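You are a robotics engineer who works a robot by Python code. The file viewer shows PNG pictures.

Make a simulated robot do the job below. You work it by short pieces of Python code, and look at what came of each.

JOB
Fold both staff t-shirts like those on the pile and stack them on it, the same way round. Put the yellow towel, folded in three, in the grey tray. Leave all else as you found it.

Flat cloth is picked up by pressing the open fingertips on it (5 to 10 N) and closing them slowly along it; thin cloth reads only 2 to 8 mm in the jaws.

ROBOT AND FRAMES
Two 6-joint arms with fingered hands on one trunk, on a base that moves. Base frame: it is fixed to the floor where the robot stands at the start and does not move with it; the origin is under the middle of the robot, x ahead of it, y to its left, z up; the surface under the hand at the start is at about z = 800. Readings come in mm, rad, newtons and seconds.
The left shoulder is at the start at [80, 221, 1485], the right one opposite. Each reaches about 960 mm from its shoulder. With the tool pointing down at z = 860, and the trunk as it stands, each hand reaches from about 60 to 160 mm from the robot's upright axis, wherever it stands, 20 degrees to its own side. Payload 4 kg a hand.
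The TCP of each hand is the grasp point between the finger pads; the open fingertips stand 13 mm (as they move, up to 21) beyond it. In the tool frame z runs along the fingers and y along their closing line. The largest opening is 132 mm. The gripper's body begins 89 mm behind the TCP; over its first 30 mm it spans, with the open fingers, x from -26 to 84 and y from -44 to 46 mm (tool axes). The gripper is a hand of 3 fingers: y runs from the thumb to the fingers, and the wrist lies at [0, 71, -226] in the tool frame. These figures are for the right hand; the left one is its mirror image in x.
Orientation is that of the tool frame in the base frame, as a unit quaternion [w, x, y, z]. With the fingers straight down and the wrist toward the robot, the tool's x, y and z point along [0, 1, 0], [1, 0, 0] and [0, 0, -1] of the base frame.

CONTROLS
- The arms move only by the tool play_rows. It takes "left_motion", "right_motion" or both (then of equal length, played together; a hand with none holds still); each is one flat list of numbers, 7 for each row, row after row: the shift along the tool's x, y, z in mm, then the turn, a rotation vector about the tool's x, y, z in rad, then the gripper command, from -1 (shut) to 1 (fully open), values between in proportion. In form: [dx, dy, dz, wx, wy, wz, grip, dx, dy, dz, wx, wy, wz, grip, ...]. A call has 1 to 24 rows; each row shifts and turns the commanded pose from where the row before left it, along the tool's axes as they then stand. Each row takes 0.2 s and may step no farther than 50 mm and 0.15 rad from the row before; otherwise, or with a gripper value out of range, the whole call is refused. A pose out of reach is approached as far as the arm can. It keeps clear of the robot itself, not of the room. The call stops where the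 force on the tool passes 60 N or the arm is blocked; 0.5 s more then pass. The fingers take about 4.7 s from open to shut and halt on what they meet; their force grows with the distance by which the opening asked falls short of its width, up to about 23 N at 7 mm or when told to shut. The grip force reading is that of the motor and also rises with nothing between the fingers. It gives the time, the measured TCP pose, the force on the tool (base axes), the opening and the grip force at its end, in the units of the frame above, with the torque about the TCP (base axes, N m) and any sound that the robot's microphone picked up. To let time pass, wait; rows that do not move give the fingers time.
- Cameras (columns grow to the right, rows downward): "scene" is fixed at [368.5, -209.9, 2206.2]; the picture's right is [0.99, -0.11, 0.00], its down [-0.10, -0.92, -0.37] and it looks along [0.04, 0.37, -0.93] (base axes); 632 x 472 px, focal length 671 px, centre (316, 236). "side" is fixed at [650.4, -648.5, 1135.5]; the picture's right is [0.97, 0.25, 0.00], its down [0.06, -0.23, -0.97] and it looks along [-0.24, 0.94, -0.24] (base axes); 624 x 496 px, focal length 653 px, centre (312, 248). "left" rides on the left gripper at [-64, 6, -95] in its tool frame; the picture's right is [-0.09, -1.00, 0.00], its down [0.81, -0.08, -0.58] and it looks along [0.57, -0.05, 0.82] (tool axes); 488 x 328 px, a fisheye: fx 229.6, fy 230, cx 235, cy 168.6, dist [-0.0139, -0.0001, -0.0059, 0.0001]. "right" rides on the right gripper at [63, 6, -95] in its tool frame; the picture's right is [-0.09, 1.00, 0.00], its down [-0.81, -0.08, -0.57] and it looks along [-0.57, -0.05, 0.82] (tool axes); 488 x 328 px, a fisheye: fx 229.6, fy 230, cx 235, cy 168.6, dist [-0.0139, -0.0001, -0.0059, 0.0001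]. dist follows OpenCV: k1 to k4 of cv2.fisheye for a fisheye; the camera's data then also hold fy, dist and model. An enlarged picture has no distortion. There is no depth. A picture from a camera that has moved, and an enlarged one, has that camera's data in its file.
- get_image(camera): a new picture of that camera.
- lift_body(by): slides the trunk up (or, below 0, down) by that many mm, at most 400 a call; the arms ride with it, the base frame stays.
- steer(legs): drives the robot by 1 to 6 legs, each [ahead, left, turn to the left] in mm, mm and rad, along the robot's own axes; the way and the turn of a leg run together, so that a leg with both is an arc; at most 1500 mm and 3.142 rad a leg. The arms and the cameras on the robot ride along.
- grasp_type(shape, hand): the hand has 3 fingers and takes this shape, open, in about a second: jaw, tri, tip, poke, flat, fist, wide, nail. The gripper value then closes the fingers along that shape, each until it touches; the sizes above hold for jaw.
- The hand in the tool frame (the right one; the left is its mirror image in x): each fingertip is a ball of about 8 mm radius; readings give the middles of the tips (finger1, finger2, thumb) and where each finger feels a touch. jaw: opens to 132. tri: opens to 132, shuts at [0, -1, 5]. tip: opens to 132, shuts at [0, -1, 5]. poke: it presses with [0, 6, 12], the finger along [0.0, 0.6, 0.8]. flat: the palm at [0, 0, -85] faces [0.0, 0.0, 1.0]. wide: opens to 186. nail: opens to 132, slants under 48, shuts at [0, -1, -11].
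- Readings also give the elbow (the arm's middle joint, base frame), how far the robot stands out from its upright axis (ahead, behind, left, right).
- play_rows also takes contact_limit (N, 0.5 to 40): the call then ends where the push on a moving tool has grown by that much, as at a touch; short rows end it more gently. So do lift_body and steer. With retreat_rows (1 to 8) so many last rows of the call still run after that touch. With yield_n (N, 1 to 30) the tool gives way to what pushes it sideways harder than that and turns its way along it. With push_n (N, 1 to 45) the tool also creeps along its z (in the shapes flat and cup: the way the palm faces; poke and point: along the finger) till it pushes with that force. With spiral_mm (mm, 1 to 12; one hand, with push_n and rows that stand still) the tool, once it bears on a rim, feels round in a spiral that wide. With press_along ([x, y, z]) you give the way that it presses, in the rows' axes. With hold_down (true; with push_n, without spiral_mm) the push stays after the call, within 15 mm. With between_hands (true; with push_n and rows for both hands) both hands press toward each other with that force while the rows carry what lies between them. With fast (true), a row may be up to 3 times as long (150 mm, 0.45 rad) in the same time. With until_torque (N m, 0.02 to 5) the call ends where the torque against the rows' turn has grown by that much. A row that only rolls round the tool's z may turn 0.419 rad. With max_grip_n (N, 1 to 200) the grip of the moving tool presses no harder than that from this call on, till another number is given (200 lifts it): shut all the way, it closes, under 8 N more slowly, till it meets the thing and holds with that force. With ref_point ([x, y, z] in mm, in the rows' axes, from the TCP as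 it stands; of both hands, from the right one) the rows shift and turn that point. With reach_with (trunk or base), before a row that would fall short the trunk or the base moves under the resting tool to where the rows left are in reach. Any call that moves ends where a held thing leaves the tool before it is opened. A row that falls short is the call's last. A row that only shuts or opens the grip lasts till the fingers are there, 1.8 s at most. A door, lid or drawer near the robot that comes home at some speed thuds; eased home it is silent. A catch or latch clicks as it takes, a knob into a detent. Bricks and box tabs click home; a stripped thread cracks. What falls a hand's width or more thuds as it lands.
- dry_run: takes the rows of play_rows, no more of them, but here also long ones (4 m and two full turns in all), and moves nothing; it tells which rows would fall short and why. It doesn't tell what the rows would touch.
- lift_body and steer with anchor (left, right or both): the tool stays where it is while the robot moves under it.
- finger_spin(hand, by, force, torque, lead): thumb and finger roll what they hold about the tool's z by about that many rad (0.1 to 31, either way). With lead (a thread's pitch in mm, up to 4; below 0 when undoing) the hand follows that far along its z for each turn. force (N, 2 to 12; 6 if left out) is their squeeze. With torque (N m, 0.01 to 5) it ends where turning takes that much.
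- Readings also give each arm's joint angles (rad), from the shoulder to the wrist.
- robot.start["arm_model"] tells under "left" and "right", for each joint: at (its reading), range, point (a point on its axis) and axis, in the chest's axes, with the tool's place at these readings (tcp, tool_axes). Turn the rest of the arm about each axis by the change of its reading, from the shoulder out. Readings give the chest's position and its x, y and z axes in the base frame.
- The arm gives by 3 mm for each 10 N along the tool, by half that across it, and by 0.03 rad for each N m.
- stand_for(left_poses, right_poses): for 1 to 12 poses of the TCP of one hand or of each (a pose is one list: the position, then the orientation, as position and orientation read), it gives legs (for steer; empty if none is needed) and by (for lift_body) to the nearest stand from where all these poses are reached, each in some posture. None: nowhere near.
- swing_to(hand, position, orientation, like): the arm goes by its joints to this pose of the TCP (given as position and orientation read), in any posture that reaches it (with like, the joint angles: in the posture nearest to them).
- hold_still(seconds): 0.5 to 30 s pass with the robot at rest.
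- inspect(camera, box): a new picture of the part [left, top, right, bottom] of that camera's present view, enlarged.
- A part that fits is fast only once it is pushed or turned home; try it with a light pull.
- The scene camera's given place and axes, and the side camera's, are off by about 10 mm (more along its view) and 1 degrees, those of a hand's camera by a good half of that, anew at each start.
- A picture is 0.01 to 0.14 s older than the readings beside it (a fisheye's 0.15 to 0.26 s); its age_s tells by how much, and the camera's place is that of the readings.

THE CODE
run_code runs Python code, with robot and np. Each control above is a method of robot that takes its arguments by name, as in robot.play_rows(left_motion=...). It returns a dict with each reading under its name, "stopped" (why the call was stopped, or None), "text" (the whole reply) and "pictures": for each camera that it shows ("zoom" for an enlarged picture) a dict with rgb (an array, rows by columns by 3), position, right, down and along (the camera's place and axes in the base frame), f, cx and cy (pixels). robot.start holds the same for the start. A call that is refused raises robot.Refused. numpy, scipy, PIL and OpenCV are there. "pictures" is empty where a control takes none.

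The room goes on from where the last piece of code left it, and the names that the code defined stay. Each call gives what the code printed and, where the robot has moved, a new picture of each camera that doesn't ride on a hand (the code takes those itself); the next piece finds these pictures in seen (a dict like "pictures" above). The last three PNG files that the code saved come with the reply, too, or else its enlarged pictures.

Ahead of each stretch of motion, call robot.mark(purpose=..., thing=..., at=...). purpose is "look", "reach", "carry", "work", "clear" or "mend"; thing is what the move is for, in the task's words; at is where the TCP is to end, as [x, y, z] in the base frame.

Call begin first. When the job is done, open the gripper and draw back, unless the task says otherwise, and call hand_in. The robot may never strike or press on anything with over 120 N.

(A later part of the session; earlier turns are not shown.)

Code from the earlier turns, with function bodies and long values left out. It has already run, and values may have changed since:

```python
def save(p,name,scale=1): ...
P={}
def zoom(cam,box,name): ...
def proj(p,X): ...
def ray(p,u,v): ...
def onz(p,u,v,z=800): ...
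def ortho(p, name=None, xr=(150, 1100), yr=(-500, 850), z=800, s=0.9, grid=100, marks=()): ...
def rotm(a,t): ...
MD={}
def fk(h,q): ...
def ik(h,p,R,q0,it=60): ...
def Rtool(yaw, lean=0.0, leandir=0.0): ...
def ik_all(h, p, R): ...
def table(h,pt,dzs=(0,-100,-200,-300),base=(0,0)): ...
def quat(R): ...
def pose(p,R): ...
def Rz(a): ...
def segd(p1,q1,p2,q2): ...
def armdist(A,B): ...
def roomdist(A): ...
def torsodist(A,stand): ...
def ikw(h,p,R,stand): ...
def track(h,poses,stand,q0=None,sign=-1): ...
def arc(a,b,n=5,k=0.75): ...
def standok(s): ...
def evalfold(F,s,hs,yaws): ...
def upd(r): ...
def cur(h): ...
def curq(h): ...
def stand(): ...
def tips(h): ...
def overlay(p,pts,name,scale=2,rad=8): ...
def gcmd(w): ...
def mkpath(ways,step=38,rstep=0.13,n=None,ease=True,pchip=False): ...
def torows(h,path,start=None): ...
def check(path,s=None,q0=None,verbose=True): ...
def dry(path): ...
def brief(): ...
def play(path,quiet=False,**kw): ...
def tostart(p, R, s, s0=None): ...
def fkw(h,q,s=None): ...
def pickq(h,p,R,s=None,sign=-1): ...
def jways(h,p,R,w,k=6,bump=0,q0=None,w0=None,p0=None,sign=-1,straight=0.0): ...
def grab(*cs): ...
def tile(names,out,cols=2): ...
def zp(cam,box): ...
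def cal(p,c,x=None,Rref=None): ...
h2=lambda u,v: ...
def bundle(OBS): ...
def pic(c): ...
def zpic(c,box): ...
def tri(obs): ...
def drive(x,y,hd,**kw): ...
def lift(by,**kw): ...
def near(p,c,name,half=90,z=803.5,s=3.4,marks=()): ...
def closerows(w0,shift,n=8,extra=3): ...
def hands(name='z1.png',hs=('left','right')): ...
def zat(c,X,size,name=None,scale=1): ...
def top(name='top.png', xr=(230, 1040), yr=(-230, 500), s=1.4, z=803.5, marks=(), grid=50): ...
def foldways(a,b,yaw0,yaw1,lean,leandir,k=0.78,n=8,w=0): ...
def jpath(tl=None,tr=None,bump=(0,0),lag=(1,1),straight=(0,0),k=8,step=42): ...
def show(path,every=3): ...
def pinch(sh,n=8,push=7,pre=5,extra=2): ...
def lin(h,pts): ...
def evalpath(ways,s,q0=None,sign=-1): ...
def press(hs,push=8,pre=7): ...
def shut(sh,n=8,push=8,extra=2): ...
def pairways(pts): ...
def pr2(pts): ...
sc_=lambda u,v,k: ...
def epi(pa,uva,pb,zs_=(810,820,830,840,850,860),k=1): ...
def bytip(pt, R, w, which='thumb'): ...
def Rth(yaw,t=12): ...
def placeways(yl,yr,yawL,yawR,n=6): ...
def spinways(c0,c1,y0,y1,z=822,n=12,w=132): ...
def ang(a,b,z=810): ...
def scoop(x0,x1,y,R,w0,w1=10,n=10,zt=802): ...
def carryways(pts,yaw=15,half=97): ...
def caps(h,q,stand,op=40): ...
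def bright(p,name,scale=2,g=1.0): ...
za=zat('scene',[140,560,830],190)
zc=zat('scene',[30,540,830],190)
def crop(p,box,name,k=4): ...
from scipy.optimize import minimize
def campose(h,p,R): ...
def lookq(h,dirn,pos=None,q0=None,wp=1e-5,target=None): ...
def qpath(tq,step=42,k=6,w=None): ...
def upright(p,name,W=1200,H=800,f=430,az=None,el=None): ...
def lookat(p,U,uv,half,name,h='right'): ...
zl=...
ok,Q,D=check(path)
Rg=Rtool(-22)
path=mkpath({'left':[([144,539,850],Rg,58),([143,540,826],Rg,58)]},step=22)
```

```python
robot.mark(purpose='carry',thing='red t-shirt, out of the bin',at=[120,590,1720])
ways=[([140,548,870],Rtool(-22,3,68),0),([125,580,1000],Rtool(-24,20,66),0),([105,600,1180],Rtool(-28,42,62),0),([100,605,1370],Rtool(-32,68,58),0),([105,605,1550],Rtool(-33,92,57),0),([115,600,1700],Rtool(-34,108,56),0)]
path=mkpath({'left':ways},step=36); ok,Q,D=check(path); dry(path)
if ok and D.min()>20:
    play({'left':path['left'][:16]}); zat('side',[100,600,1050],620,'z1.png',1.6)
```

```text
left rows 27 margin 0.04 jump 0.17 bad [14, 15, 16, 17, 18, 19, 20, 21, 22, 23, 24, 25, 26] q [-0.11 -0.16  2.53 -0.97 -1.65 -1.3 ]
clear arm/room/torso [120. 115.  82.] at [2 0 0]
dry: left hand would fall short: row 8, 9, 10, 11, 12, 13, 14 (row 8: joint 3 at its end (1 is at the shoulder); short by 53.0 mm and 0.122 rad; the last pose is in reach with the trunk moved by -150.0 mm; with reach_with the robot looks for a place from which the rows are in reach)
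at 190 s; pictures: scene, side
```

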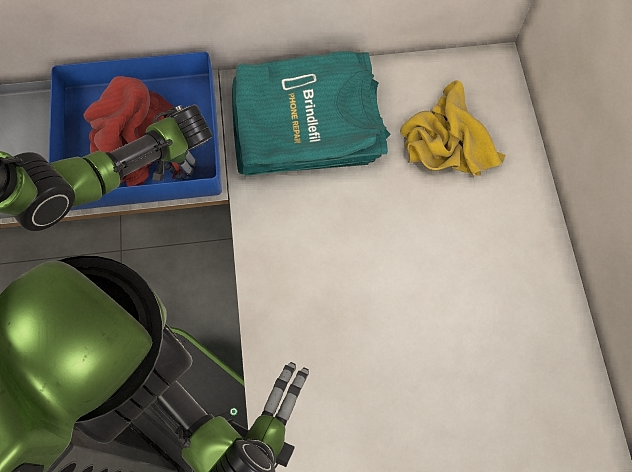

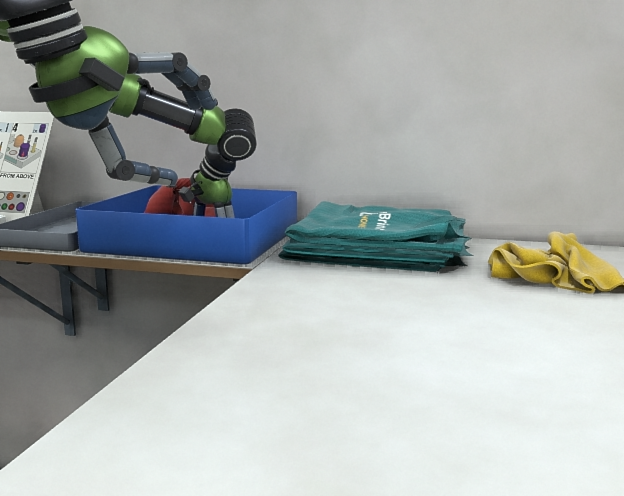

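```python
def solveq(h,pos,q0,Rp=None,zp=None,yp=None,wz=1.0,wy=0.0,wq=0.3,s=None,other=None,mg=0.2,clear=40,extra=None):
    m=MD[h]; s=s or stand(); oh='left' if h=='right' else 'right'
    other=caps(oh,curq(oh),s) if other is None else other
    if Rp is not None: zp=Rp[:,2]; yp=Rp[:,1]; wy=wy or wz
    def f(q):
        p,R=fkw(h,q,s); A=caps(h,q,s)
        c=np.sum((p-pos)**2)*0.02+wq*np.sum(((q-q0)*[1,1,1,.8,.8,.6])**2)
        if zp is not None: c+=wz*np.sum((R[:,2]-zp)**2)
        if yp is not None: c+=wy*np.sum((R[:,1]-yp)**2)
        c+=1e-3*(max(0,clear-armdist(A,other))**2+max(0,25-roomdist(A))**2+max(0,clear-torsodist(A,s))**2)
        c+=3*max(0,0.45-abs(q[4]))**2+3*max(0,0.55-q[2])**2
        if extra: c+=extra(p,R)
        return c
    r=minimize(f,np.clip(q0,m['rng'][:,0]+mg,m['rng'][:,1]-mg),bounds=list(zip(m['rng'][:,0]+mg,m['rng'][:,1]-mg)),method='SLSQP',options=dict(maxiter=120))
    return r.x
def freeways(h,pts,w=0,q0=None,verbose=True,**kw):
    q=curq(h) if q0 is None else q0; out=[]
    for pt in pts:
        k=dict(kw)
        if isinstance(pt,tuple): k.update(pt[1]); pt=pt[0]
        ww=k.pop('w',w)
        q=solveq(h,np.array(pt,float),q,**k); p,R=fkw(h,q,k.get('s')); out.append((p,R,ww))
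        if verbose: print(np.round(p),'z',np.round(R[:,2],2),'y',np.round(R[:,1],2),'q',np.round(q,2))
    return out
DOWN=np.array([0,0,-1.])
pts=[[138,550,880],[125,580,1000],[112,600,1130],[108,610,1260],[110,612,1390],[120,608,1510],[135,598,1620],[160,570,1710]]
ways=freeways('left',pts,zp=DOWN,wz=1.0,wq=0.35)
path=mkpath({'left':ways},step=36); ok,Q,D=check(path); dry(path)
```

```text
[138. 550. 880.] z [-0.04 -0.01 -1.  ] y [ 0.94 -0.34 -0.03] q [-0.1   0.17  1.23 -0.62 -1.81 -1.06]
[ 125.  580. 1000.] z [-0.02  0.03 -1.  ] y [ 0.76 -0.65 -0.03] q [-0.05  0.07  1.71 -0.75 -1.81 -1.61]
[ 112.  600. 1130.] z [ 0.    0.09 -1.  ] y [ 0.51 -0.86 -0.07] q [-0.    0.09  2.07 -0.76 -1.81 -2.12]
[ 108.  610. 1260.] z [ 0.03  0.22 -0.97] y [ 0.16 -0.96 -0.21] q [ 0.01  0.2   2.35 -0.69 -1.81 -2.61]
[ 110.  612. 1390.] z [-0.15  0.49 -0.86] y [ 0.28 -0.82 -0.51] q [-0.2   0.44  2.37 -1.21 -1.81 -2.8 ]
[ 120.  608. 1510.] z [-0.09  0.61 -0.78] y [ 0.52 -0.65 -0.56] q [-0.27  0.74  2.33 -1.47 -1.81 -2.8 ]
[ 135.  598. 1620.] z [-0.14  0.63 -0.76] y [ 0.67 -0.5  -0.54] q [-0.32  1.06  2.11 -1.72 -1.81 -2.8 ]
[ 160.  570. 1710.] z [-0.15  0.63 -0.76] y [ 0.71 -0.47 -0.53] q [-0.41  1.31  1.88 -1.85 -1.81 -2.8 ]
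left rows 27 margin 0.17 jump 0.16 bad [] q [-0.42  1.31  1.88 -1.85 -1.81 -2.8 ]
clear arm/room/torso [123. 115.  82.] at [3 0 0]
dry: every row is in reach
at 190 s; pictures: scene, side
```

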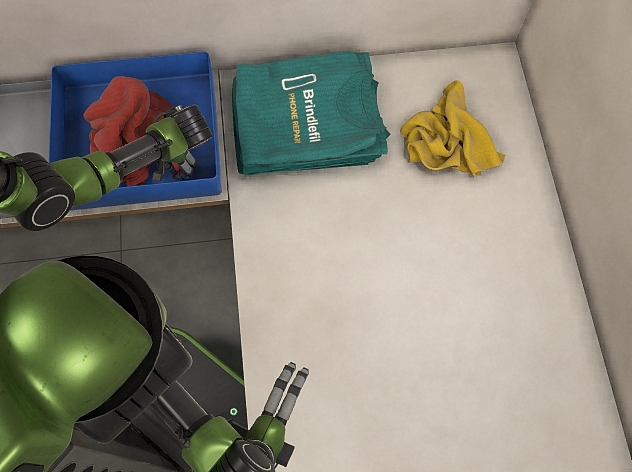

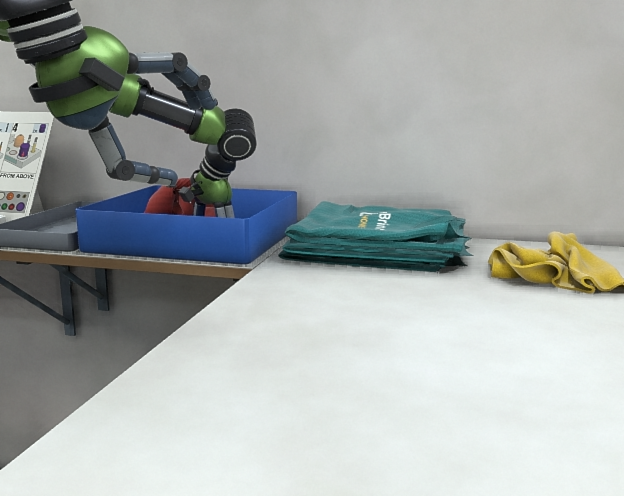

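```python
ways=freeways('left',pts,zp=DOWN,wz=0.12,wq=0.5)
path=mkpath({'left':ways},step=38); ok,Q,D=check(path); dry(path)
if ok and D.min()>20:
    play(path); zat('side',[130,600,1050],800,'z1.png',1.8)
```

```text
[138. 550. 880.] z [-0.12 -0.04 -0.99] y [ 0.9  -0.43 -0.09] q [-0.12  0.21  1.17 -0.67 -1.81 -1.15]
[ 125.  580. 1000.] z [-0.19  0.08 -0.98] y [ 0.66 -0.73 -0.19] q [-0.13  0.11  1.62 -0.9  -1.81 -1.7 ]
[ 112.  600. 1130.] z [-0.18  0.26 -0.95] y [ 0.54 -0.78 -0.32] q [-0.14  0.08  1.99 -1.07 -1.81 -2.02]
[ 108.  610. 1260.] z [-0.09  0.44 -0.89] y [ 0.53 -0.74 -0.42] q [-0.17  0.17  2.26 -1.18 -1.81 -2.24]
[ 110.  612. 1390.] z [-0.09  0.58 -0.81] y [ 0.55 -0.65 -0.52] q [-0.23  0.4   2.37 -1.38 -1.81 -2.49]
[ 120.  608. 1510.] z [-0.03  0.66 -0.75] y [ 0.62 -0.58 -0.53] q [-0.27  0.72  2.37 -1.49 -1.8  -2.67]
[ 135.  598. 1620.] z [ 0.1   0.74 -0.67] y [ 0.63 -0.57 -0.53] q [-0.32  1.    2.33 -1.49 -1.77 -2.78]
[ 160.  570. 1710.] z [ 0.26  0.75 -0.61] y [ 0.63 -0.61 -0.48] q [-0.41  1.25  2.24 -1.48 -1.77 -2.8 ]
left rows 26 margin 0.17 jump 0.17 bad [] q [-0.42  1.25  2.24 -1.48 -1.77 -2.8 ]
clear arm/room/torso [119. 115.  82.] at [10  0  0]
dry: every row is in reach
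left [161.8, 569.9, 1709.5] F [0.2, -2.2, -1.7] w 8.6 gf 23.0 tipz [1688.  1702.7 1702.7]
right [359.7, -29.3, 1079.9] F [2.1, -0.8, -0.4] w 69.2 gf 0.0 tipz [1106.1 1106.5 1031.5]
t 197.0 stand [-2.1700e+01  4.4700e+01  7.7800e-01  1.5592e+03] stopped None
at 197 s; pictures: scene, side, z1.png
```

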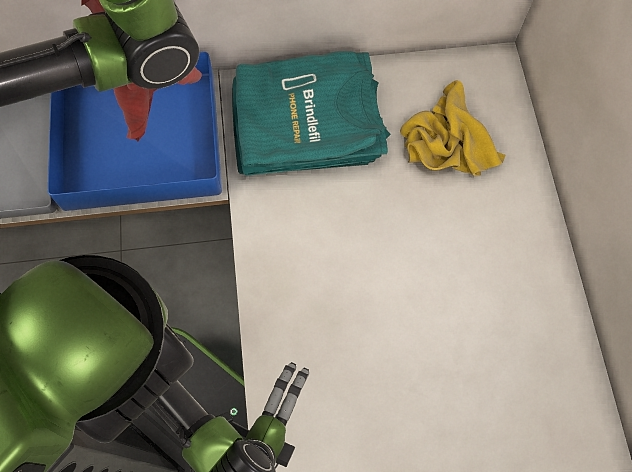

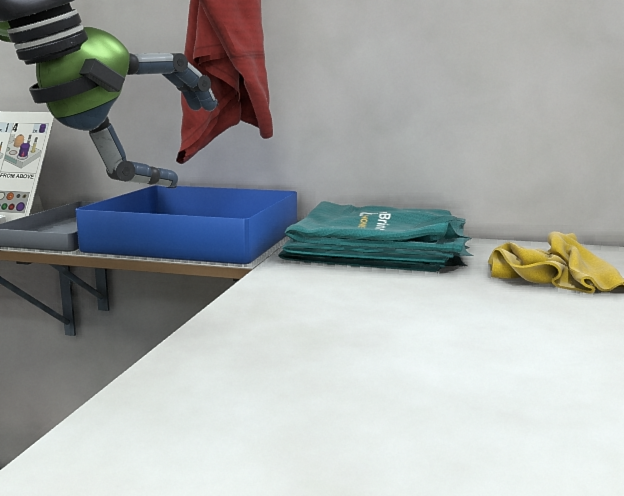

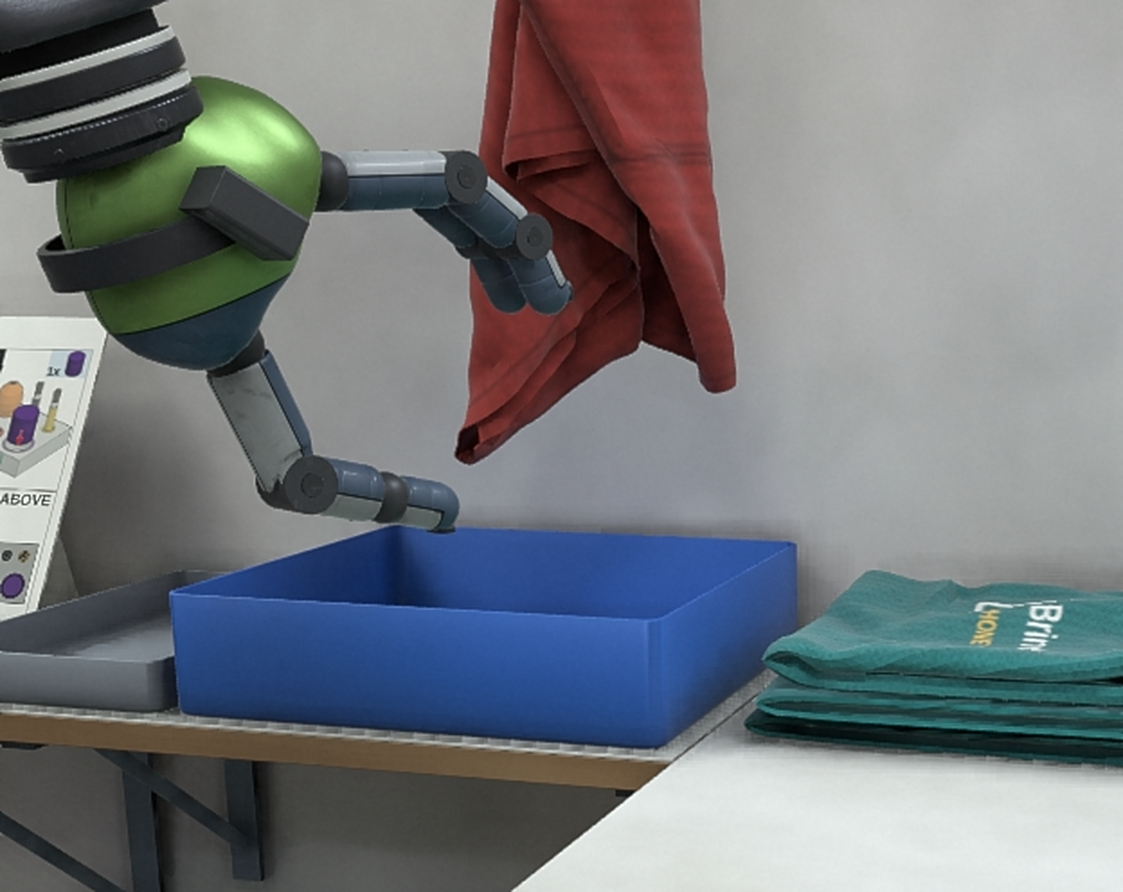

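```python
robot.mark(purpose='carry',thing='red t-shirt, over the table',at=[460,270,1600])
ways=freeways('left',[[260,480,1705],[380,360,1660],[460,270,1600]],zp=DOWN,wz=0.12,wq=0.5)
path=mkpath({'left':ways},step=34); ok,Q,D=check(path)
if ok and D.min()>20:
    play(path); upd(robot.hold_still(seconds=1.0))
    bright(zat('side',[460,270,1040],480),'z1.png',1.9); P['right']=pic('right'); upright(P['right'],'z2.png',1000,1000,380); bright(zat('scene',[460,270,1250],520),'z3.png',1.8)
```

```text
[ 260.  480. 1705.] z [ 0.41  0.62 -0.67] y [ 0.38 -0.78 -0.49] q [-0.69  1.26  2.14 -1.47 -1.81 -2.8 ]
[ 380.  360. 1660.] z [ 0.44  0.46 -0.77] y [-0.09 -0.83 -0.55] q [-0.93  1.18  1.96 -1.29 -1.81 -2.8 ]
[ 460.  270. 1600.] z [ 0.42  0.33 -0.85] y [-0.4  -0.77 -0.49] q [-1.02  1.13  1.77 -1.09 -1.81 -2.71]
left rows 15 margin 0.19 jump 0.07 bad [] q [-1.02  1.12  1.77 -1.09 -1.81 -2.71]
clear arm/room/torso [ 59. 237.  83.] at [14  0  0]
left [458.6, 270.1, 1599.6] F [0.3, -1.6, -1.4] w 8.0 gf 22.8 tipz [1582.7 1586.7 1593. ]
right [360.3, -29.9, 1079.6] F [2.1, -0.9, -0.5] w 69.2 gf 0.0 tipz [1105.8 1106.3 1031.2]
t 202.4 stand [-2.1700e+01  4.4700e+01  7.7800e-01  1.5591e+03] stopped None
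at 205 s; pictures: scene, side, z1.png, z2.png, z3.png
```

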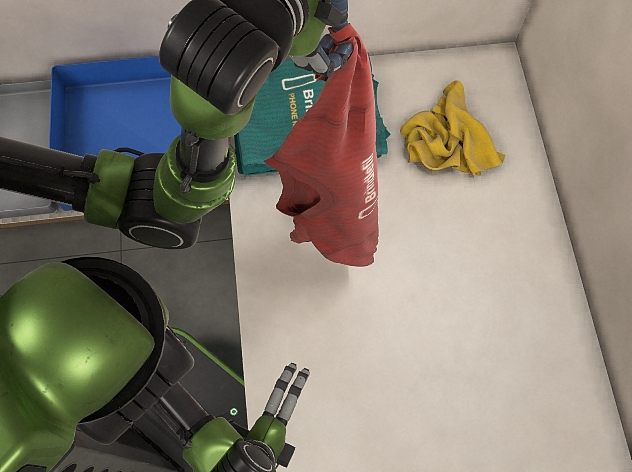

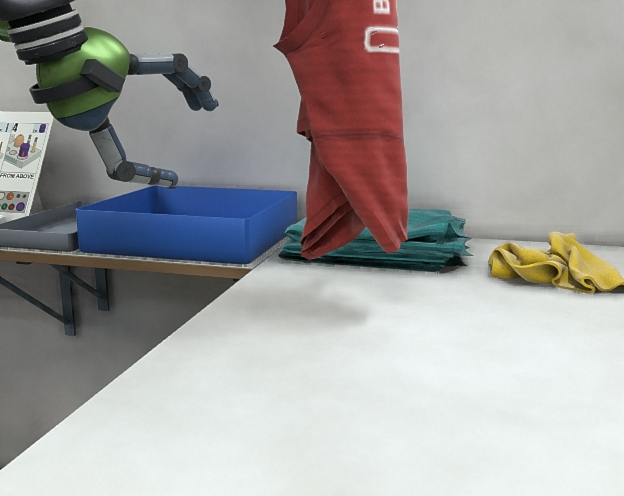

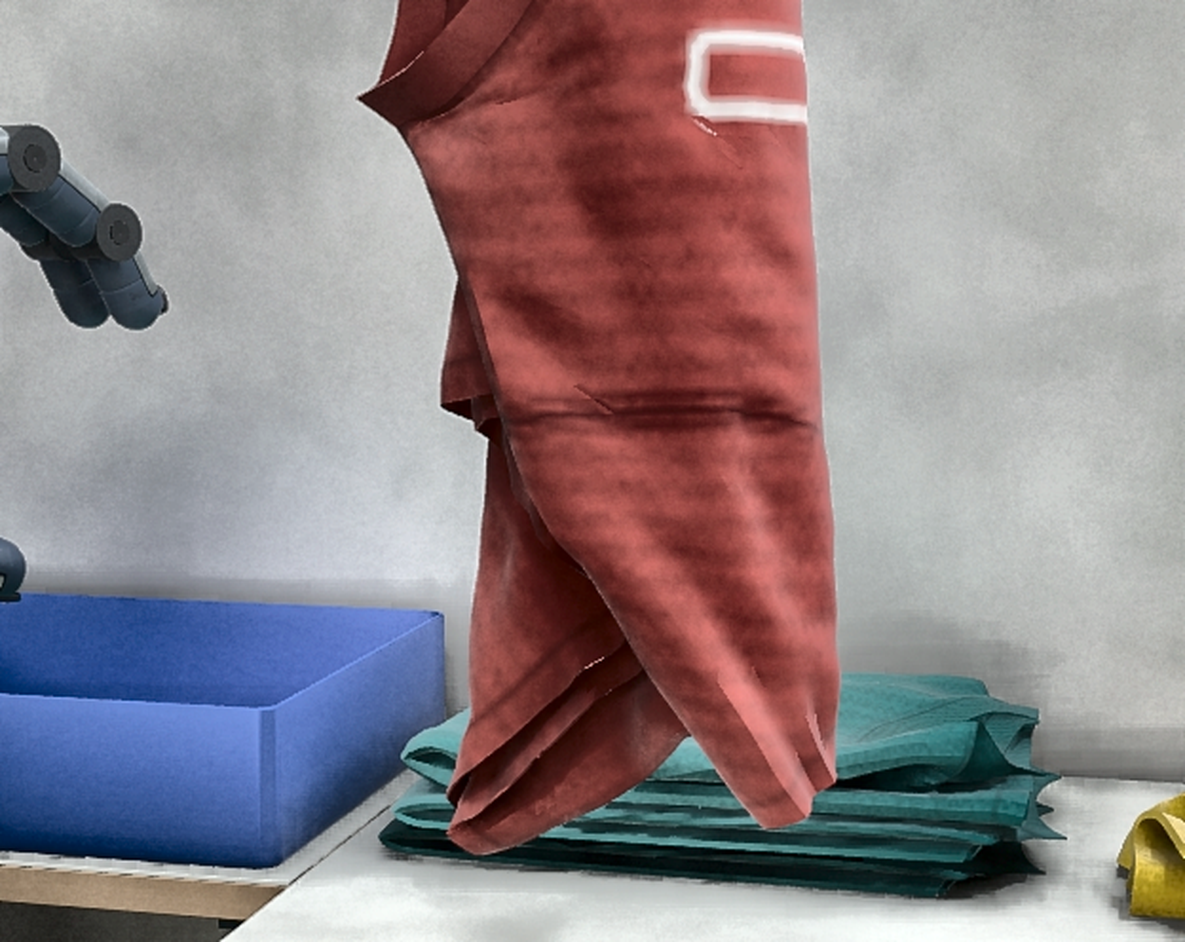

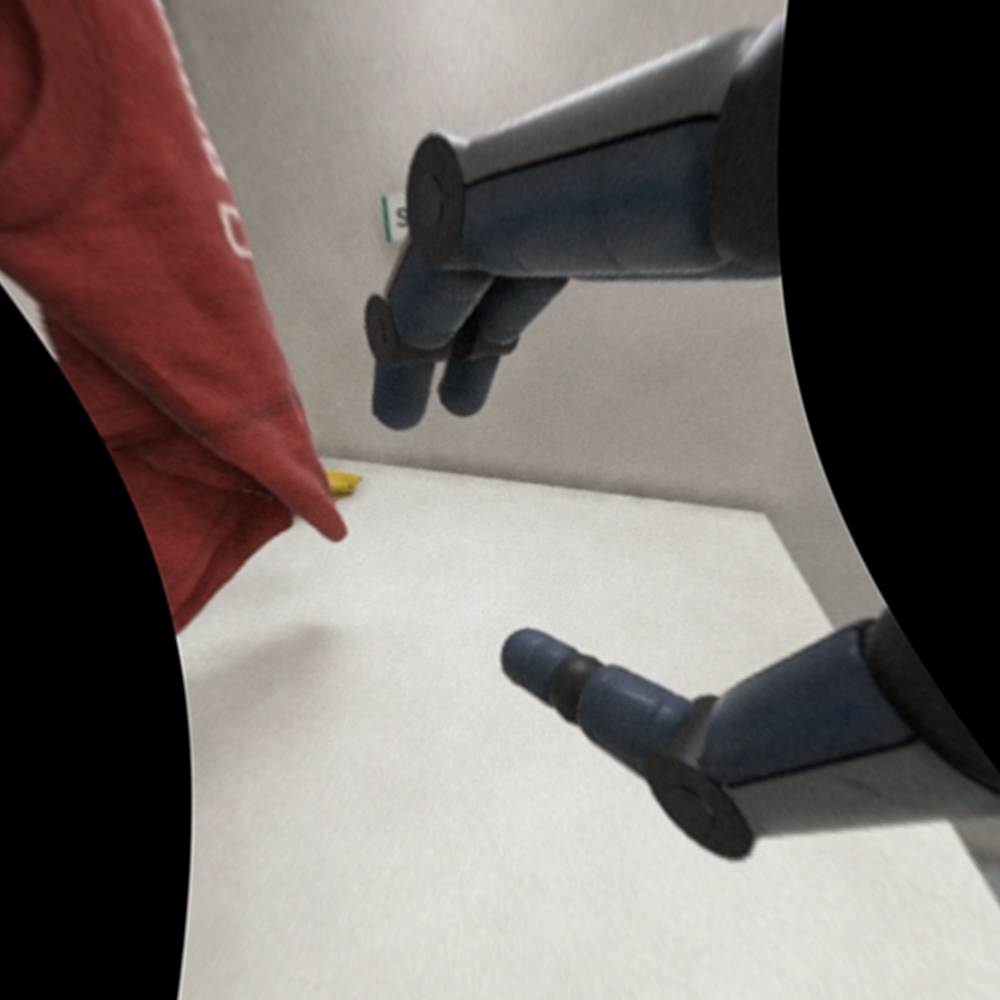

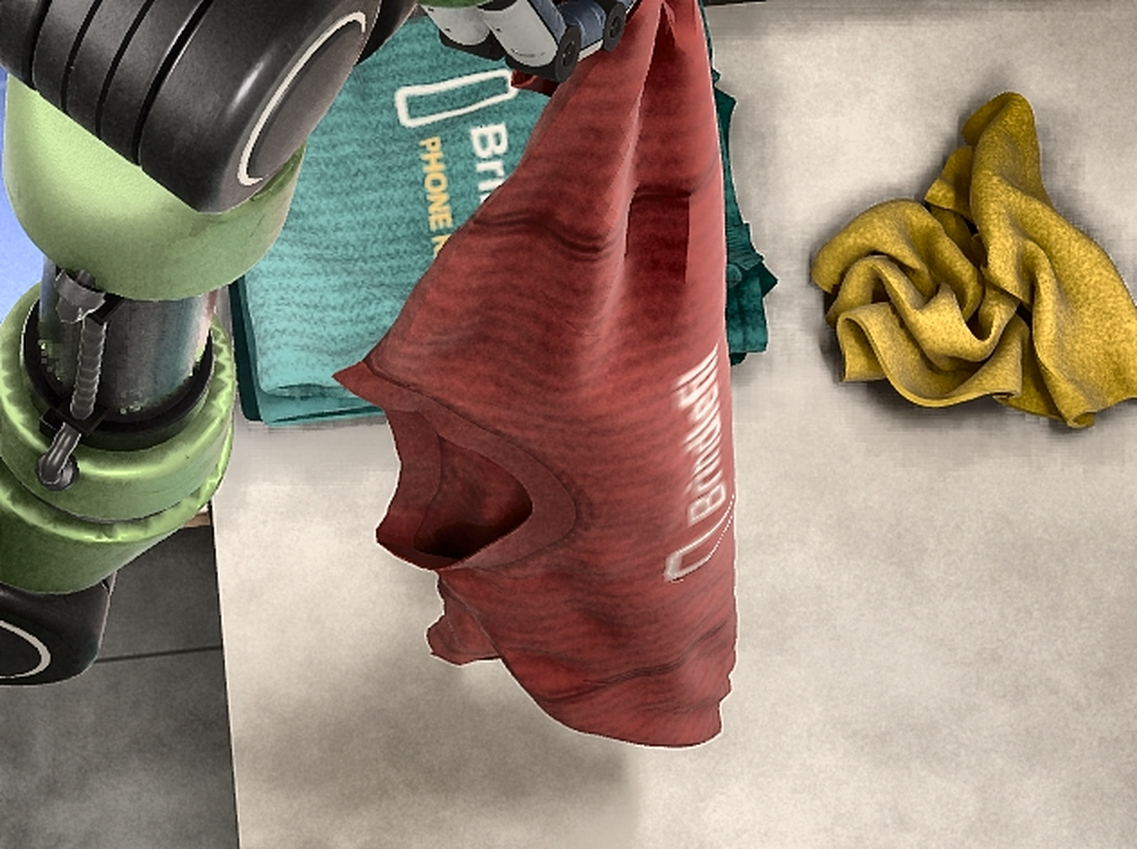

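```python
def Rdir(az,el,roll=0):
    # fingers along azimuth/elevation; roll 0: tool y up (fingers above thumb); roll +90: tool y to the left of the fingers' way
    a,e=np.radians(az),np.radians(el); z=np.array([np.cos(e)*np.cos(a),np.cos(e)*np.sin(a),np.sin(e)])
    l=np.array([-np.sin(a),np.cos(a),0]); u=np.cross(z,l); r=np.radians(roll); y=u*np.cos(r)+l*np.sin(r)
    return np.stack([np.cross(y,z),y,z],1)
sd=pic('side')
for y in (230,270,310): d=ray(sd,297,131); print(np.round(sd['position']+d*(y-sd['position'][1])/d[1]))
for az in (0,20,40,60):
  for el in (-45,-25):
    for ro in (90,-90):
        R=Rdir(az,el,ro); o=[]
        for X in (np.array([385,280,1070.])-R[:,2]*130,[385,280,1070]):
            so=[a for a in ikw('right',X,R,stand())]
            o.append([(np.round(a[0],1).tolist(),round(float(a[1]),2),round(torsodist(caps('right',a[0],stand()),stand()))) for a in so if a[0][4]<0])
        print(az,el,ro,o)
print(curq('right'))
```

```text
[ 408.  230. 1071.]
[ 397.  270. 1068.]
[ 385.  310. 1065.]
0 -45 90 [[], []]
0 -45 -90 [[([-1.0, -0.2, 2.3, -0.7, -1.4, 2.9], 0.09, 124)], [([-0.7, -0.3, 2.1, -0.6, -1.0, 2.8], 0.18, 141)]]
0 -25 90 [[], []]
0 -25 -90 [[], []]
20 -45 90 [[], []]
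20 -45 -90 [[([-0.9, -0.5, 2.5, -0.4, -1.1, 2.6], 0.07, 103)], [([-0.5, -0.4, 2.2, -0.0, -0.8, 2.2], 0.39, 126)]]
20 -25 90 [[], []]
20 -25 -90 [[], [([-0.7, -0.5, 2.0, -0.8, -0.5, 2.7], 0.3, 141)]]
40 -45 90 [[], [([-0.7, -0.2, 2.0, -1.0, -1.8, -0.7], 0.25, 143)]]
40 -45 -90 [[], [([-0.2, -0.4, 2.2, 0.6, -0.9, 1.4], 0.37, 93)]]
40 -25 90 [[], [([-0.8, -0.3, 1.9, -1.2, -1.6, -0.3], 0.36, 146)]]
40 -25 -90 [[([-0.9, -0.9, 2.4, -0.6, -0.3, 2.5], 0.22, 143)], [([-0.3, -0.6, 2.1, 0.9, -0.5, 0.9], 0.49, 99)]]
60 -45 90 [[([-0.7, -0.6, 2.5, -1.0, -1.6, -1.0], 0.02, 103)], [([-0.6, -0.4, 2.1, -0.9, -1.4, -1.0], 0.42, 135)]]
60 -45 -90 [[([0.2, -0.6, 2.5, 1.0, -1.6, 1.0], 0.02, 18)], [([0.0, -0.4, 2.1, 0.9, -1.4, 1.0], 0.42, 78)]]
60 -25 90 [[([-1.1, -0.8, 2.3, -1.2, -1.5, -0.3], 0.23, 135)], [([-0.6, -0.5, 2.0, -1.2, -1.1, -0.4], 0.53, 139)]]
60 -25 -90 [[([0.5, -0.8, 2.3, 1.2, -1.5, 0.3], 0.23, -77)], [([0.1, -0.5, 2.0, 1.2, -1.1, 0.4], 0.53, 49)]]
[ 1.682 -0.668  2.389  0.333 -1.834 -1.878]
at 209 s; pictures: none, as the robot has not moved
```

```python
robot.mark(purpose='reach',thing='red t-shirt, hem corner',at=[470,230,1070])
pL,RL=cur('left')
pts=[(pL+np.array([70,25,0])*t,dict(Rp=Rz(np.radians(58*t))@RL)) for t in np.arange(1,9)/8]
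wl=freeways('left',pts,wz=1.0,wq=0.05,verbose=False); print(np.round(wl[-1][1],2))
Rr=Rdir(52,-25,90); pr=np.array([470,235,1070.])-Rr[:,2]*135
q0=curq('right'); q1=pickq('right',pr,Rr); print(pr,q1); wr=[]
for t in np.arange(1,9)/8:
    p,R=fkw('right',q0+(q1-q0)*t); wr.append((p,R,70))
path=mkpath({'left':wl,'right':wr},step=36); ok,Q,D=check(path); show(path,2)
```

```text
[[ 0.95  0.19  0.24]
 [-0.02 -0.75  0.66]
 [ 0.31 -0.64 -0.71]]
[ 394.67286345  138.58566189 1127.05346533] [-0.48986601 -0.84924287  2.35273615 -1.23333052 -1.11200422 -0.38532933]
left rows 18 margin 0.20 jump 0.06 bad [] q [-1.04  1.28  1.11 -1.62 -1.81 -2.07]
right rows 18 margin 0.18 jump 0.17 bad [] q [-0.49 -0.85  2.35 -1.23 -1.11 -0.39]
clear arm/room/torso [ 65. 278. -83.] at [0 4 6]
left [[461, 271, 1600], [471, 275, 1600], [481, 278, 1600], [491, 282, 1600], [499, 285, 1600], [507, 288, 1600], [515, 290, 1600], [521, 293, 1600], [527, 295, 1600]]
right [[357, -28, 1070], [346, -28, 1036], [348, -38, 1014], [364, -43, 1010], [390, -34, 1021], [412, -7, 1041], [425, 34, 1067], [420, 82, 1095], [401, 128, 1121]]
at 209 s; pictures: none, as the robot has not moved
```

```python
def viapath(h,q1,other=None,k=10,q0=None,zmin=860,obst=None,clear=35,tries=250,seed=0,s=None):
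    q0=curq(h) if q0 is None else q0; s=s or stand(); oh='left' if h=='right' else 'right'; m=MD[h]
    other=other or [caps(oh,curq(oh),s)]*k; ts=np.arange(1,k+1)/k
    def curve(d): return [q0+(q1-q0)*t+d*4*t*(1-t) for t in ts]
    def cost(d):
        qs=curve(d); c=0; pp=fkw(h,q0,s)[0]
        for i,q in enumerate(qs):
            A=caps(h,q,s); p=A[4][1]
            c+=3*(max(0,clear-armdist(A,other[i]))+max(0,25-roomdist(A))+max(0,clear-torsodist(A,s))+(max(0,zmin-p[2]) if i<k-1 else 0))
            if obst: c+=3*max(0,20-armdist(A,obst))
            c+=1500*np.maximum(0,0.1-np.minimum(q-m['rng'][:,0],m['rng'][:,1]-q)).sum()+600*max(0,0.25-abs(q[4]))
            c+=0.3*np.linalg.norm(p-pp); pp=p
        return c+40*np.abs(d).sum()
    r=minimize(cost,np.zeros(6),method='Powell',options=dict(maxfev=tries*3,xtol=0.02,ftol=0.01))
    print('via',np.round(r.x,2),round(r.fun)); return curve(r.x)
qs=viapath('right',q1,k=8,obst=[(np.array([500,280,880.]),np.array([500,280,1600.]),110)])
wr=[fkw('right',q)+(70,) for q in qs]
path=mkpath({'left':wl,'right':wr},step=36); ok,Q,D=check(path); show(path,2); dry(path)
```

```text
via [-0.1   0.38 -0.06  0.07 -0.33 -0.24] 143
left rows 19 margin 0.20 jump 0.06 bad [] q [-1.04  1.28  1.11 -1.62 -1.81 -2.07]
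right rows 19 margin 0.12 jump 0.17 bad [] q [-0.49 -0.85  2.35 -1.23 -1.11 -0.39]
clear arm/room/torso [ 68. 300.  31.] at [0 0 3]
left [[460, 271, 1600], [467, 273, 1600], [477, 277, 1600], [488, 280, 1600], [497, 284, 1600], [506, 287, 1600], [513, 290, 1600], [519, 292, 1600], [525, 294, 1600], [529, 295, 1600]]
right [[363, -33, 1077], [381, -39, 1068], [416, -28, 1060], [449, 3, 1054], [467, 38, 1052], [471, 66, 1059], [465, 90, 1074], [449, 112, 1094], [419, 129, 1114], [395, 139, 1127]]
dry: every row is in reach
at 209 s; pictures: scene, side
```

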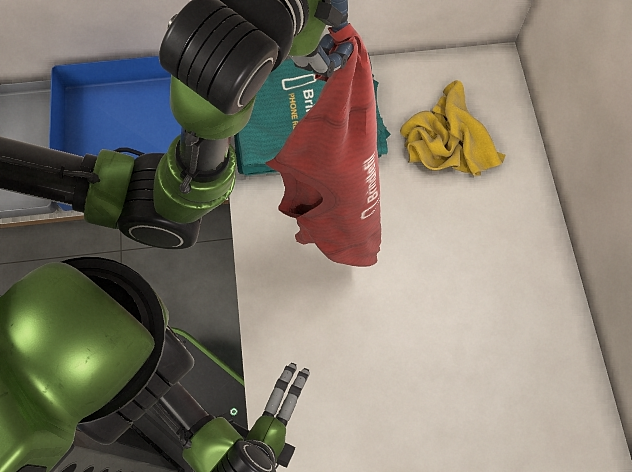

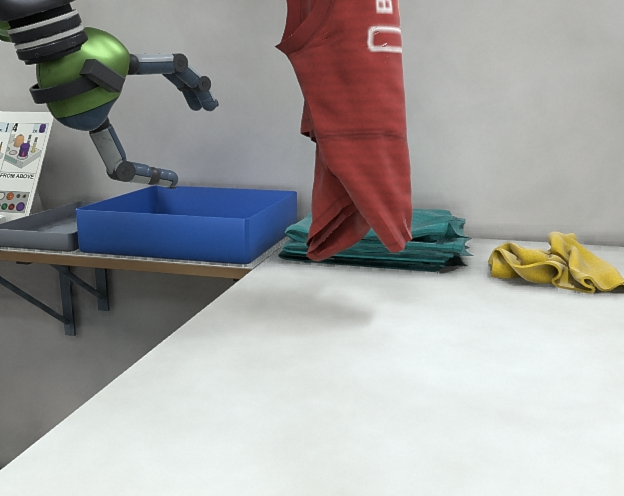

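```python
play(path); upd(robot.hold_still(seconds=1.5))
P['right']=pic('right'); UR=upright(P['right'],'z2.png',1000,1000,400)
zs=zat('side',[500,260,1040],440); bright(zs,'z1.png',1.9); zt=zat('scene',[500,270,1150],420); bright(zt,'z3.png',1.8)
```

```text
left [528.6, 295.3, 1599.2] F [0.3, -2.3, -1.6] w 8.0 gf 23.2 tipz [1580.1 1586.9 1593.2]
right [394.4, 139.2, 1127.7] F [2.9, -1.1, -1.3] w 69.2 gf 0.0 tipz [1107.3 1129.1 1118.3]
t 213.5 stand [-2.1700e+01  4.4700e+01  7.7800e-01  1.5591e+03] stopped None
at 215 s; pictures: scene, side, z2.png, z1.png, z3.png
```

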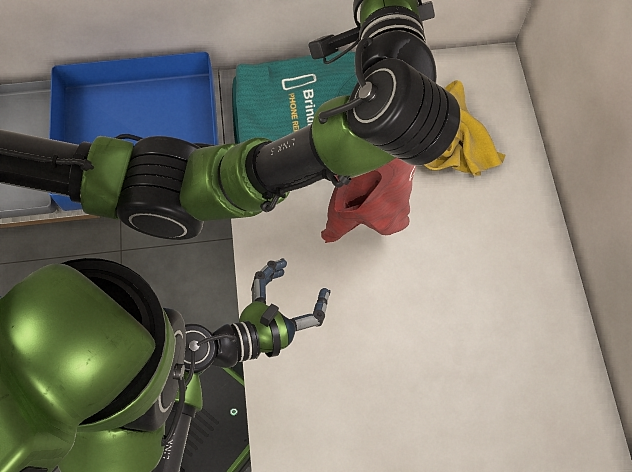

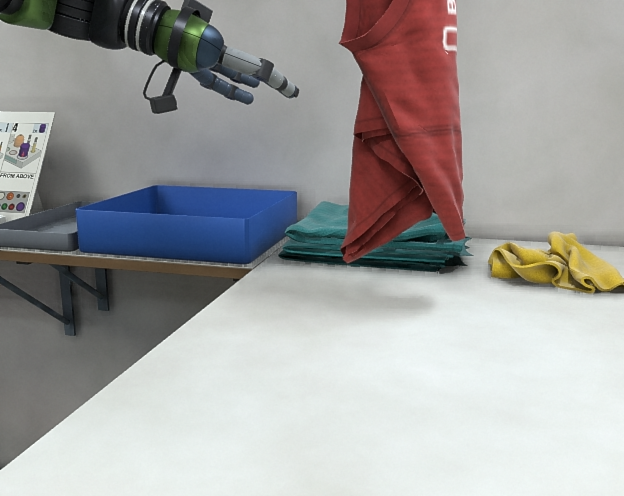

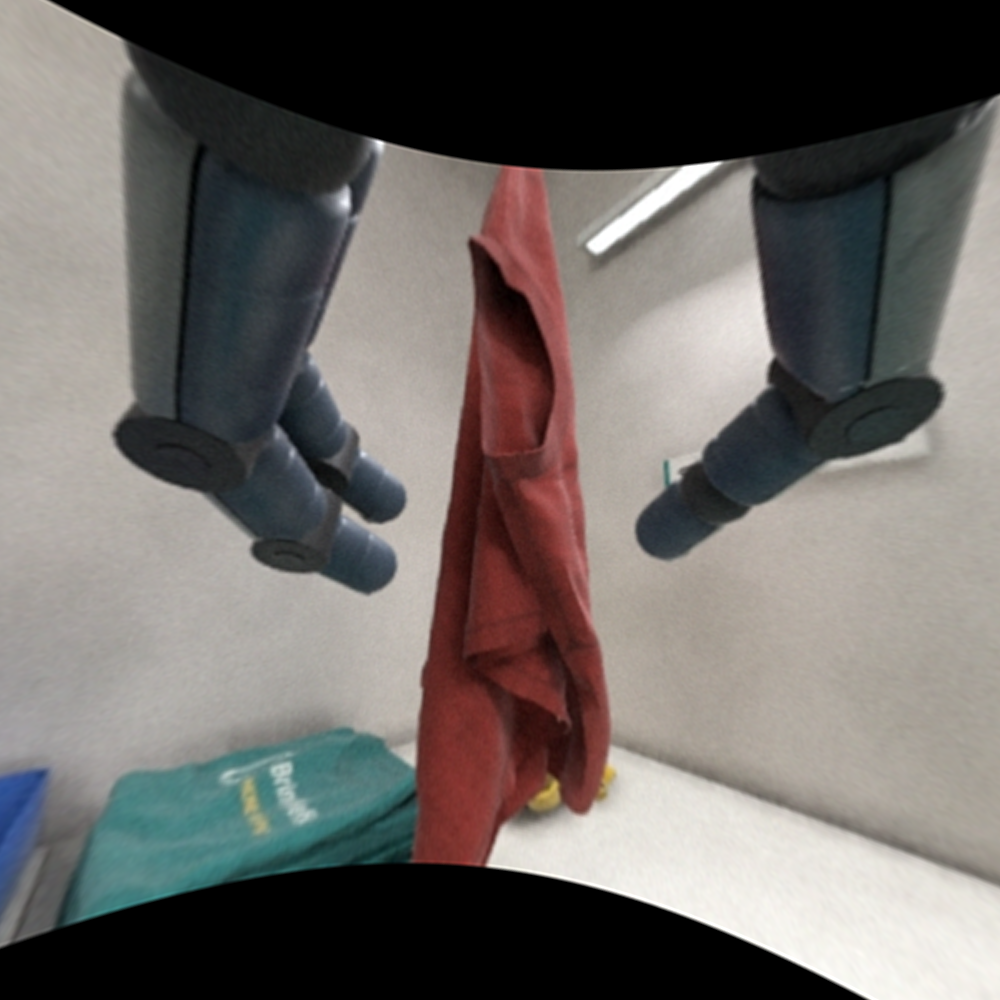

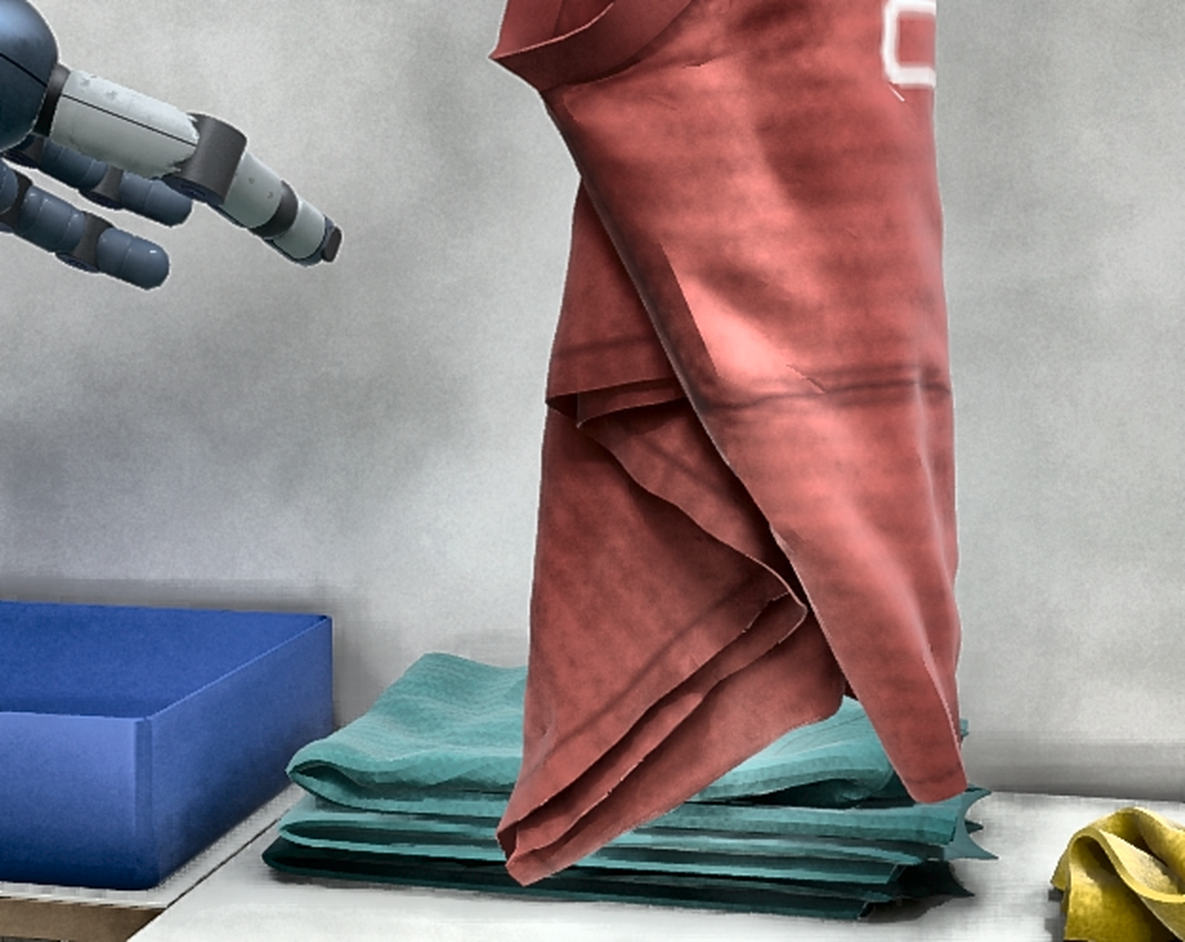

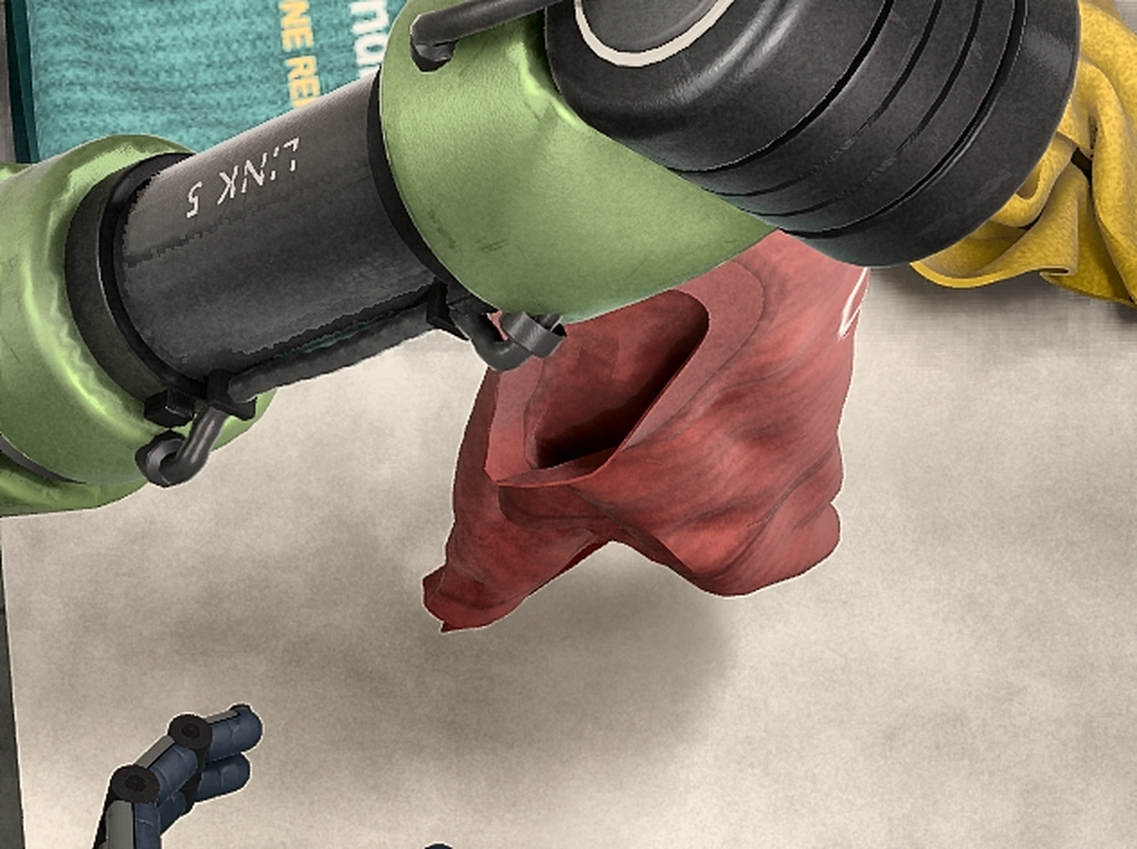

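```python
robot.mark(purpose='carry',thing='red t-shirt, in front of the robot',at=[670,70,1600])
drive(-22,62,0)
pL,RL=cur('left')
pts=[(pL+(np.array([675,70,1600])-pL)*t,dict(Rp=RL)) for t in np.arange(1,7)/6]
wl=freeways('left',pts,wz=0.6,wq=0.1)
for az in (0,15,30):
  for el in (-30,-10,10):
    R=Rdir(az,el,90); o=[]
    for X in (np.array([640,60,1400.])-R[:,2]*140,[640,60,1400]):
        so=ikw('right',X,R,stand())
        o.append([(np.round(a[0],1).tolist(),round(float(a[1]),2),round(torsodist(caps('right',a[0],stand()),stand()))) for a in so if a[0][4]<0])
    print(az,el,o)
```

```text
left [548.1, -142.8, 1599.1] F [-1.4, -1.8, -2.2] w 7.9 gf 23.1 tipz [1580.  1586.4 1593.8]
right [342.8, -161.4, 1127.8] F [1.2, -3.0, -1.2] w 69.2 gf 0.1 tipz [1107.3 1129.1 1118.4]
t 217.8 stand [-2.3900e+01  6.1900e+01  8.0000e-03  1.5591e+03] stopped None
[ 569. -107. 1599.] z [ 0.63  0.31 -0.71] y [-0.38 -0.68 -0.63] q [-0.98  1.25  1.19 -1.59 -1.78 -2.12]
[ 590.  -72. 1599.] z [ 0.62  0.32 -0.72] y [-0.38 -0.68 -0.63] q [-0.91  1.22  1.27 -1.56 -1.74 -2.17]
[ 612.  -36. 1600.] z [ 0.62  0.32 -0.72] y [-0.38 -0.68 -0.63] q [-0.85  1.19  1.34 -1.51 -1.71 -2.22]
[ 6.33e+02 -1.00e+00  1.60e+03] z [ 0.62  0.32 -0.71] y [-0.38 -0.68 -0.63] q [-0.78  1.17  1.39 -1.46 -1.67 -2.25]
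[ 654.   35. 1600.] z [ 0.63  0.32 -0.71] y [-0.38 -0.68 -0.63] q [-0.71  1.16  1.44 -1.4  -1.63 -2.28]
[ 675.   70. 1600.] z [ 0.63  0.31 -0.71] y [-0.38 -0.68 -0.63] q [-0.64  1.14  1.46 -1.33 -1.6  -2.31]
0 -30 [[([-0.8, 0.6, 2.2, -1.5, -1.9, -1.6], 0.06, 154)], [([-0.6, 0.6, 1.9, -1.2, -1.8, -1.2], 0.23, 203)]]
0 -10 [[([-0.9, 0.3, 2.3, -1.5, -1.7, -1.1], 0.3, 132)], [([-0.7, 0.4, 1.9, -1.3, -1.5, -0.9], 0.48, 194)]]
0 10 [[([-0.9, 0.0, 2.1, -1.7, -1.5, -0.4], 0.47, 146)], [([-0.7, 0.3, 1.8, -1.6, -1.3, -0.4], 0.67, 194)]]
15 -30 [[([-0.7, 0.5, 2.4, -1.1, -1.9, -1.7], 0.13, 158)], [([-0.6, 0.5, 2.0, -0.9, -1.6, -1.4], 0.37, 207)]]
15 -10 [[([-0.7, 0.1, 2.5, -1.2, -1.5, -1.2], 0.09, 124)], [([-0.6, 0.3, 2.1, -1.1, -1.3, -1.0], 0.51, 196)]]
15 10 [[([-0.7, -0.1, 2.3, -1.5, -1.2, -0.5], 0.28, 144)], [([-0.6, 0.2, 2.0, -1.4, -1.0, -0.5], 0.61, 192)]]
30 -30 [[([-0.4, 0.5, 2.5, -0.6, -1.9, -1.8], 0.07, 179)], [([-0.4, 0.5, 2.1, -0.6, -1.5, -1.6], 0.47, 214)]]
30 -10 [[], [([-0.4, 0.3, 2.1, -0.7, -1.1, -1.2], 0.43, 202)]]
30 10 [[([-0.4, -0.2, 2.4, -1.0, -0.7, -0.6], 0.19, 127)], [([-0.4, 0.1, 2.0, -1.0, -0.7, -0.7], 0.53, 191)]]
at 218 s; pictures: scene, side
```

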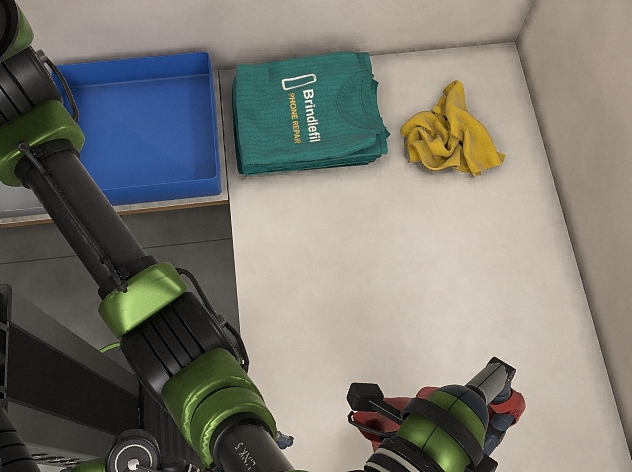

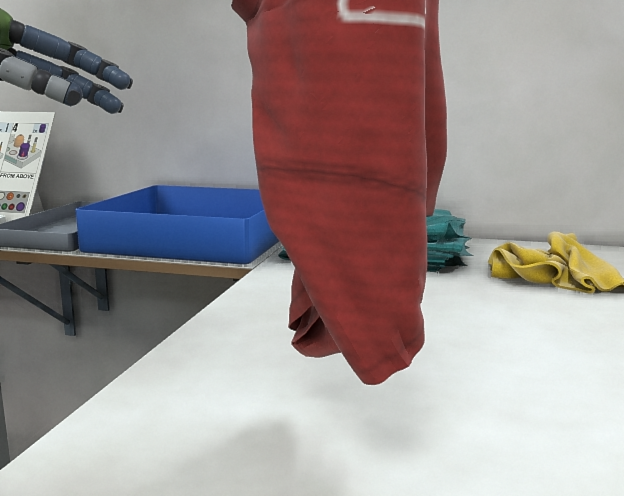

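```python
robot.mark(purpose='reach',thing='red t-shirt, upper shoulder',at=[640,60,1410])
Rr=Rdir(15,-12,90); pr=np.array([490,15,1435.])
q1=pickq('right',pr,Rr); q0=curq('right')
wr=[fkw('right',q0+(q1-q0)*t)+(60,) for t in np.arange(1,7)/6]
path=mkpath({'left':wl,'right':wr},step=34); ok,Q,D=check(path); show(path,2)
if ok and D.min()>20:
    play(path); upd(robot.hold_still(seconds=1.5))
    P['right']=pic('right'); UR=upright(P['right'],'z2.png',1000,1000,400); P['left']=pic('left'); save(P['left'],'z1.png',2)
    zt=zat('scene',[630,70,1350],380); bright(zt,'z3.png',1.8)
```

```text
left rows 14 margin 0.21 jump 0.04 bad [] q [-0.64  1.14  1.46 -1.34 -1.6  -2.31]
right rows 14 margin 0.02 jump 0.08 bad [] q [-0.73  0.13  2.54 -1.15 -1.55 -1.28]
clear arm/room/torso [-38. 323. 111.] at [11 13 13]
left [[552, -136, 1599], [569, -108, 1599], [588, -76, 1599], [608, -43, 1600], [628, -9, 1600], [649, 27, 1600], [670, 62, 1600]]
right [[352, -154, 1136], [388, -125, 1171], [424, -96, 1214], [453, -67, 1261], [474, -39, 1313], [487, -13, 1369], [490, 10, 1422]]
at 218 s; pictures: none, as the robot has not moved
```

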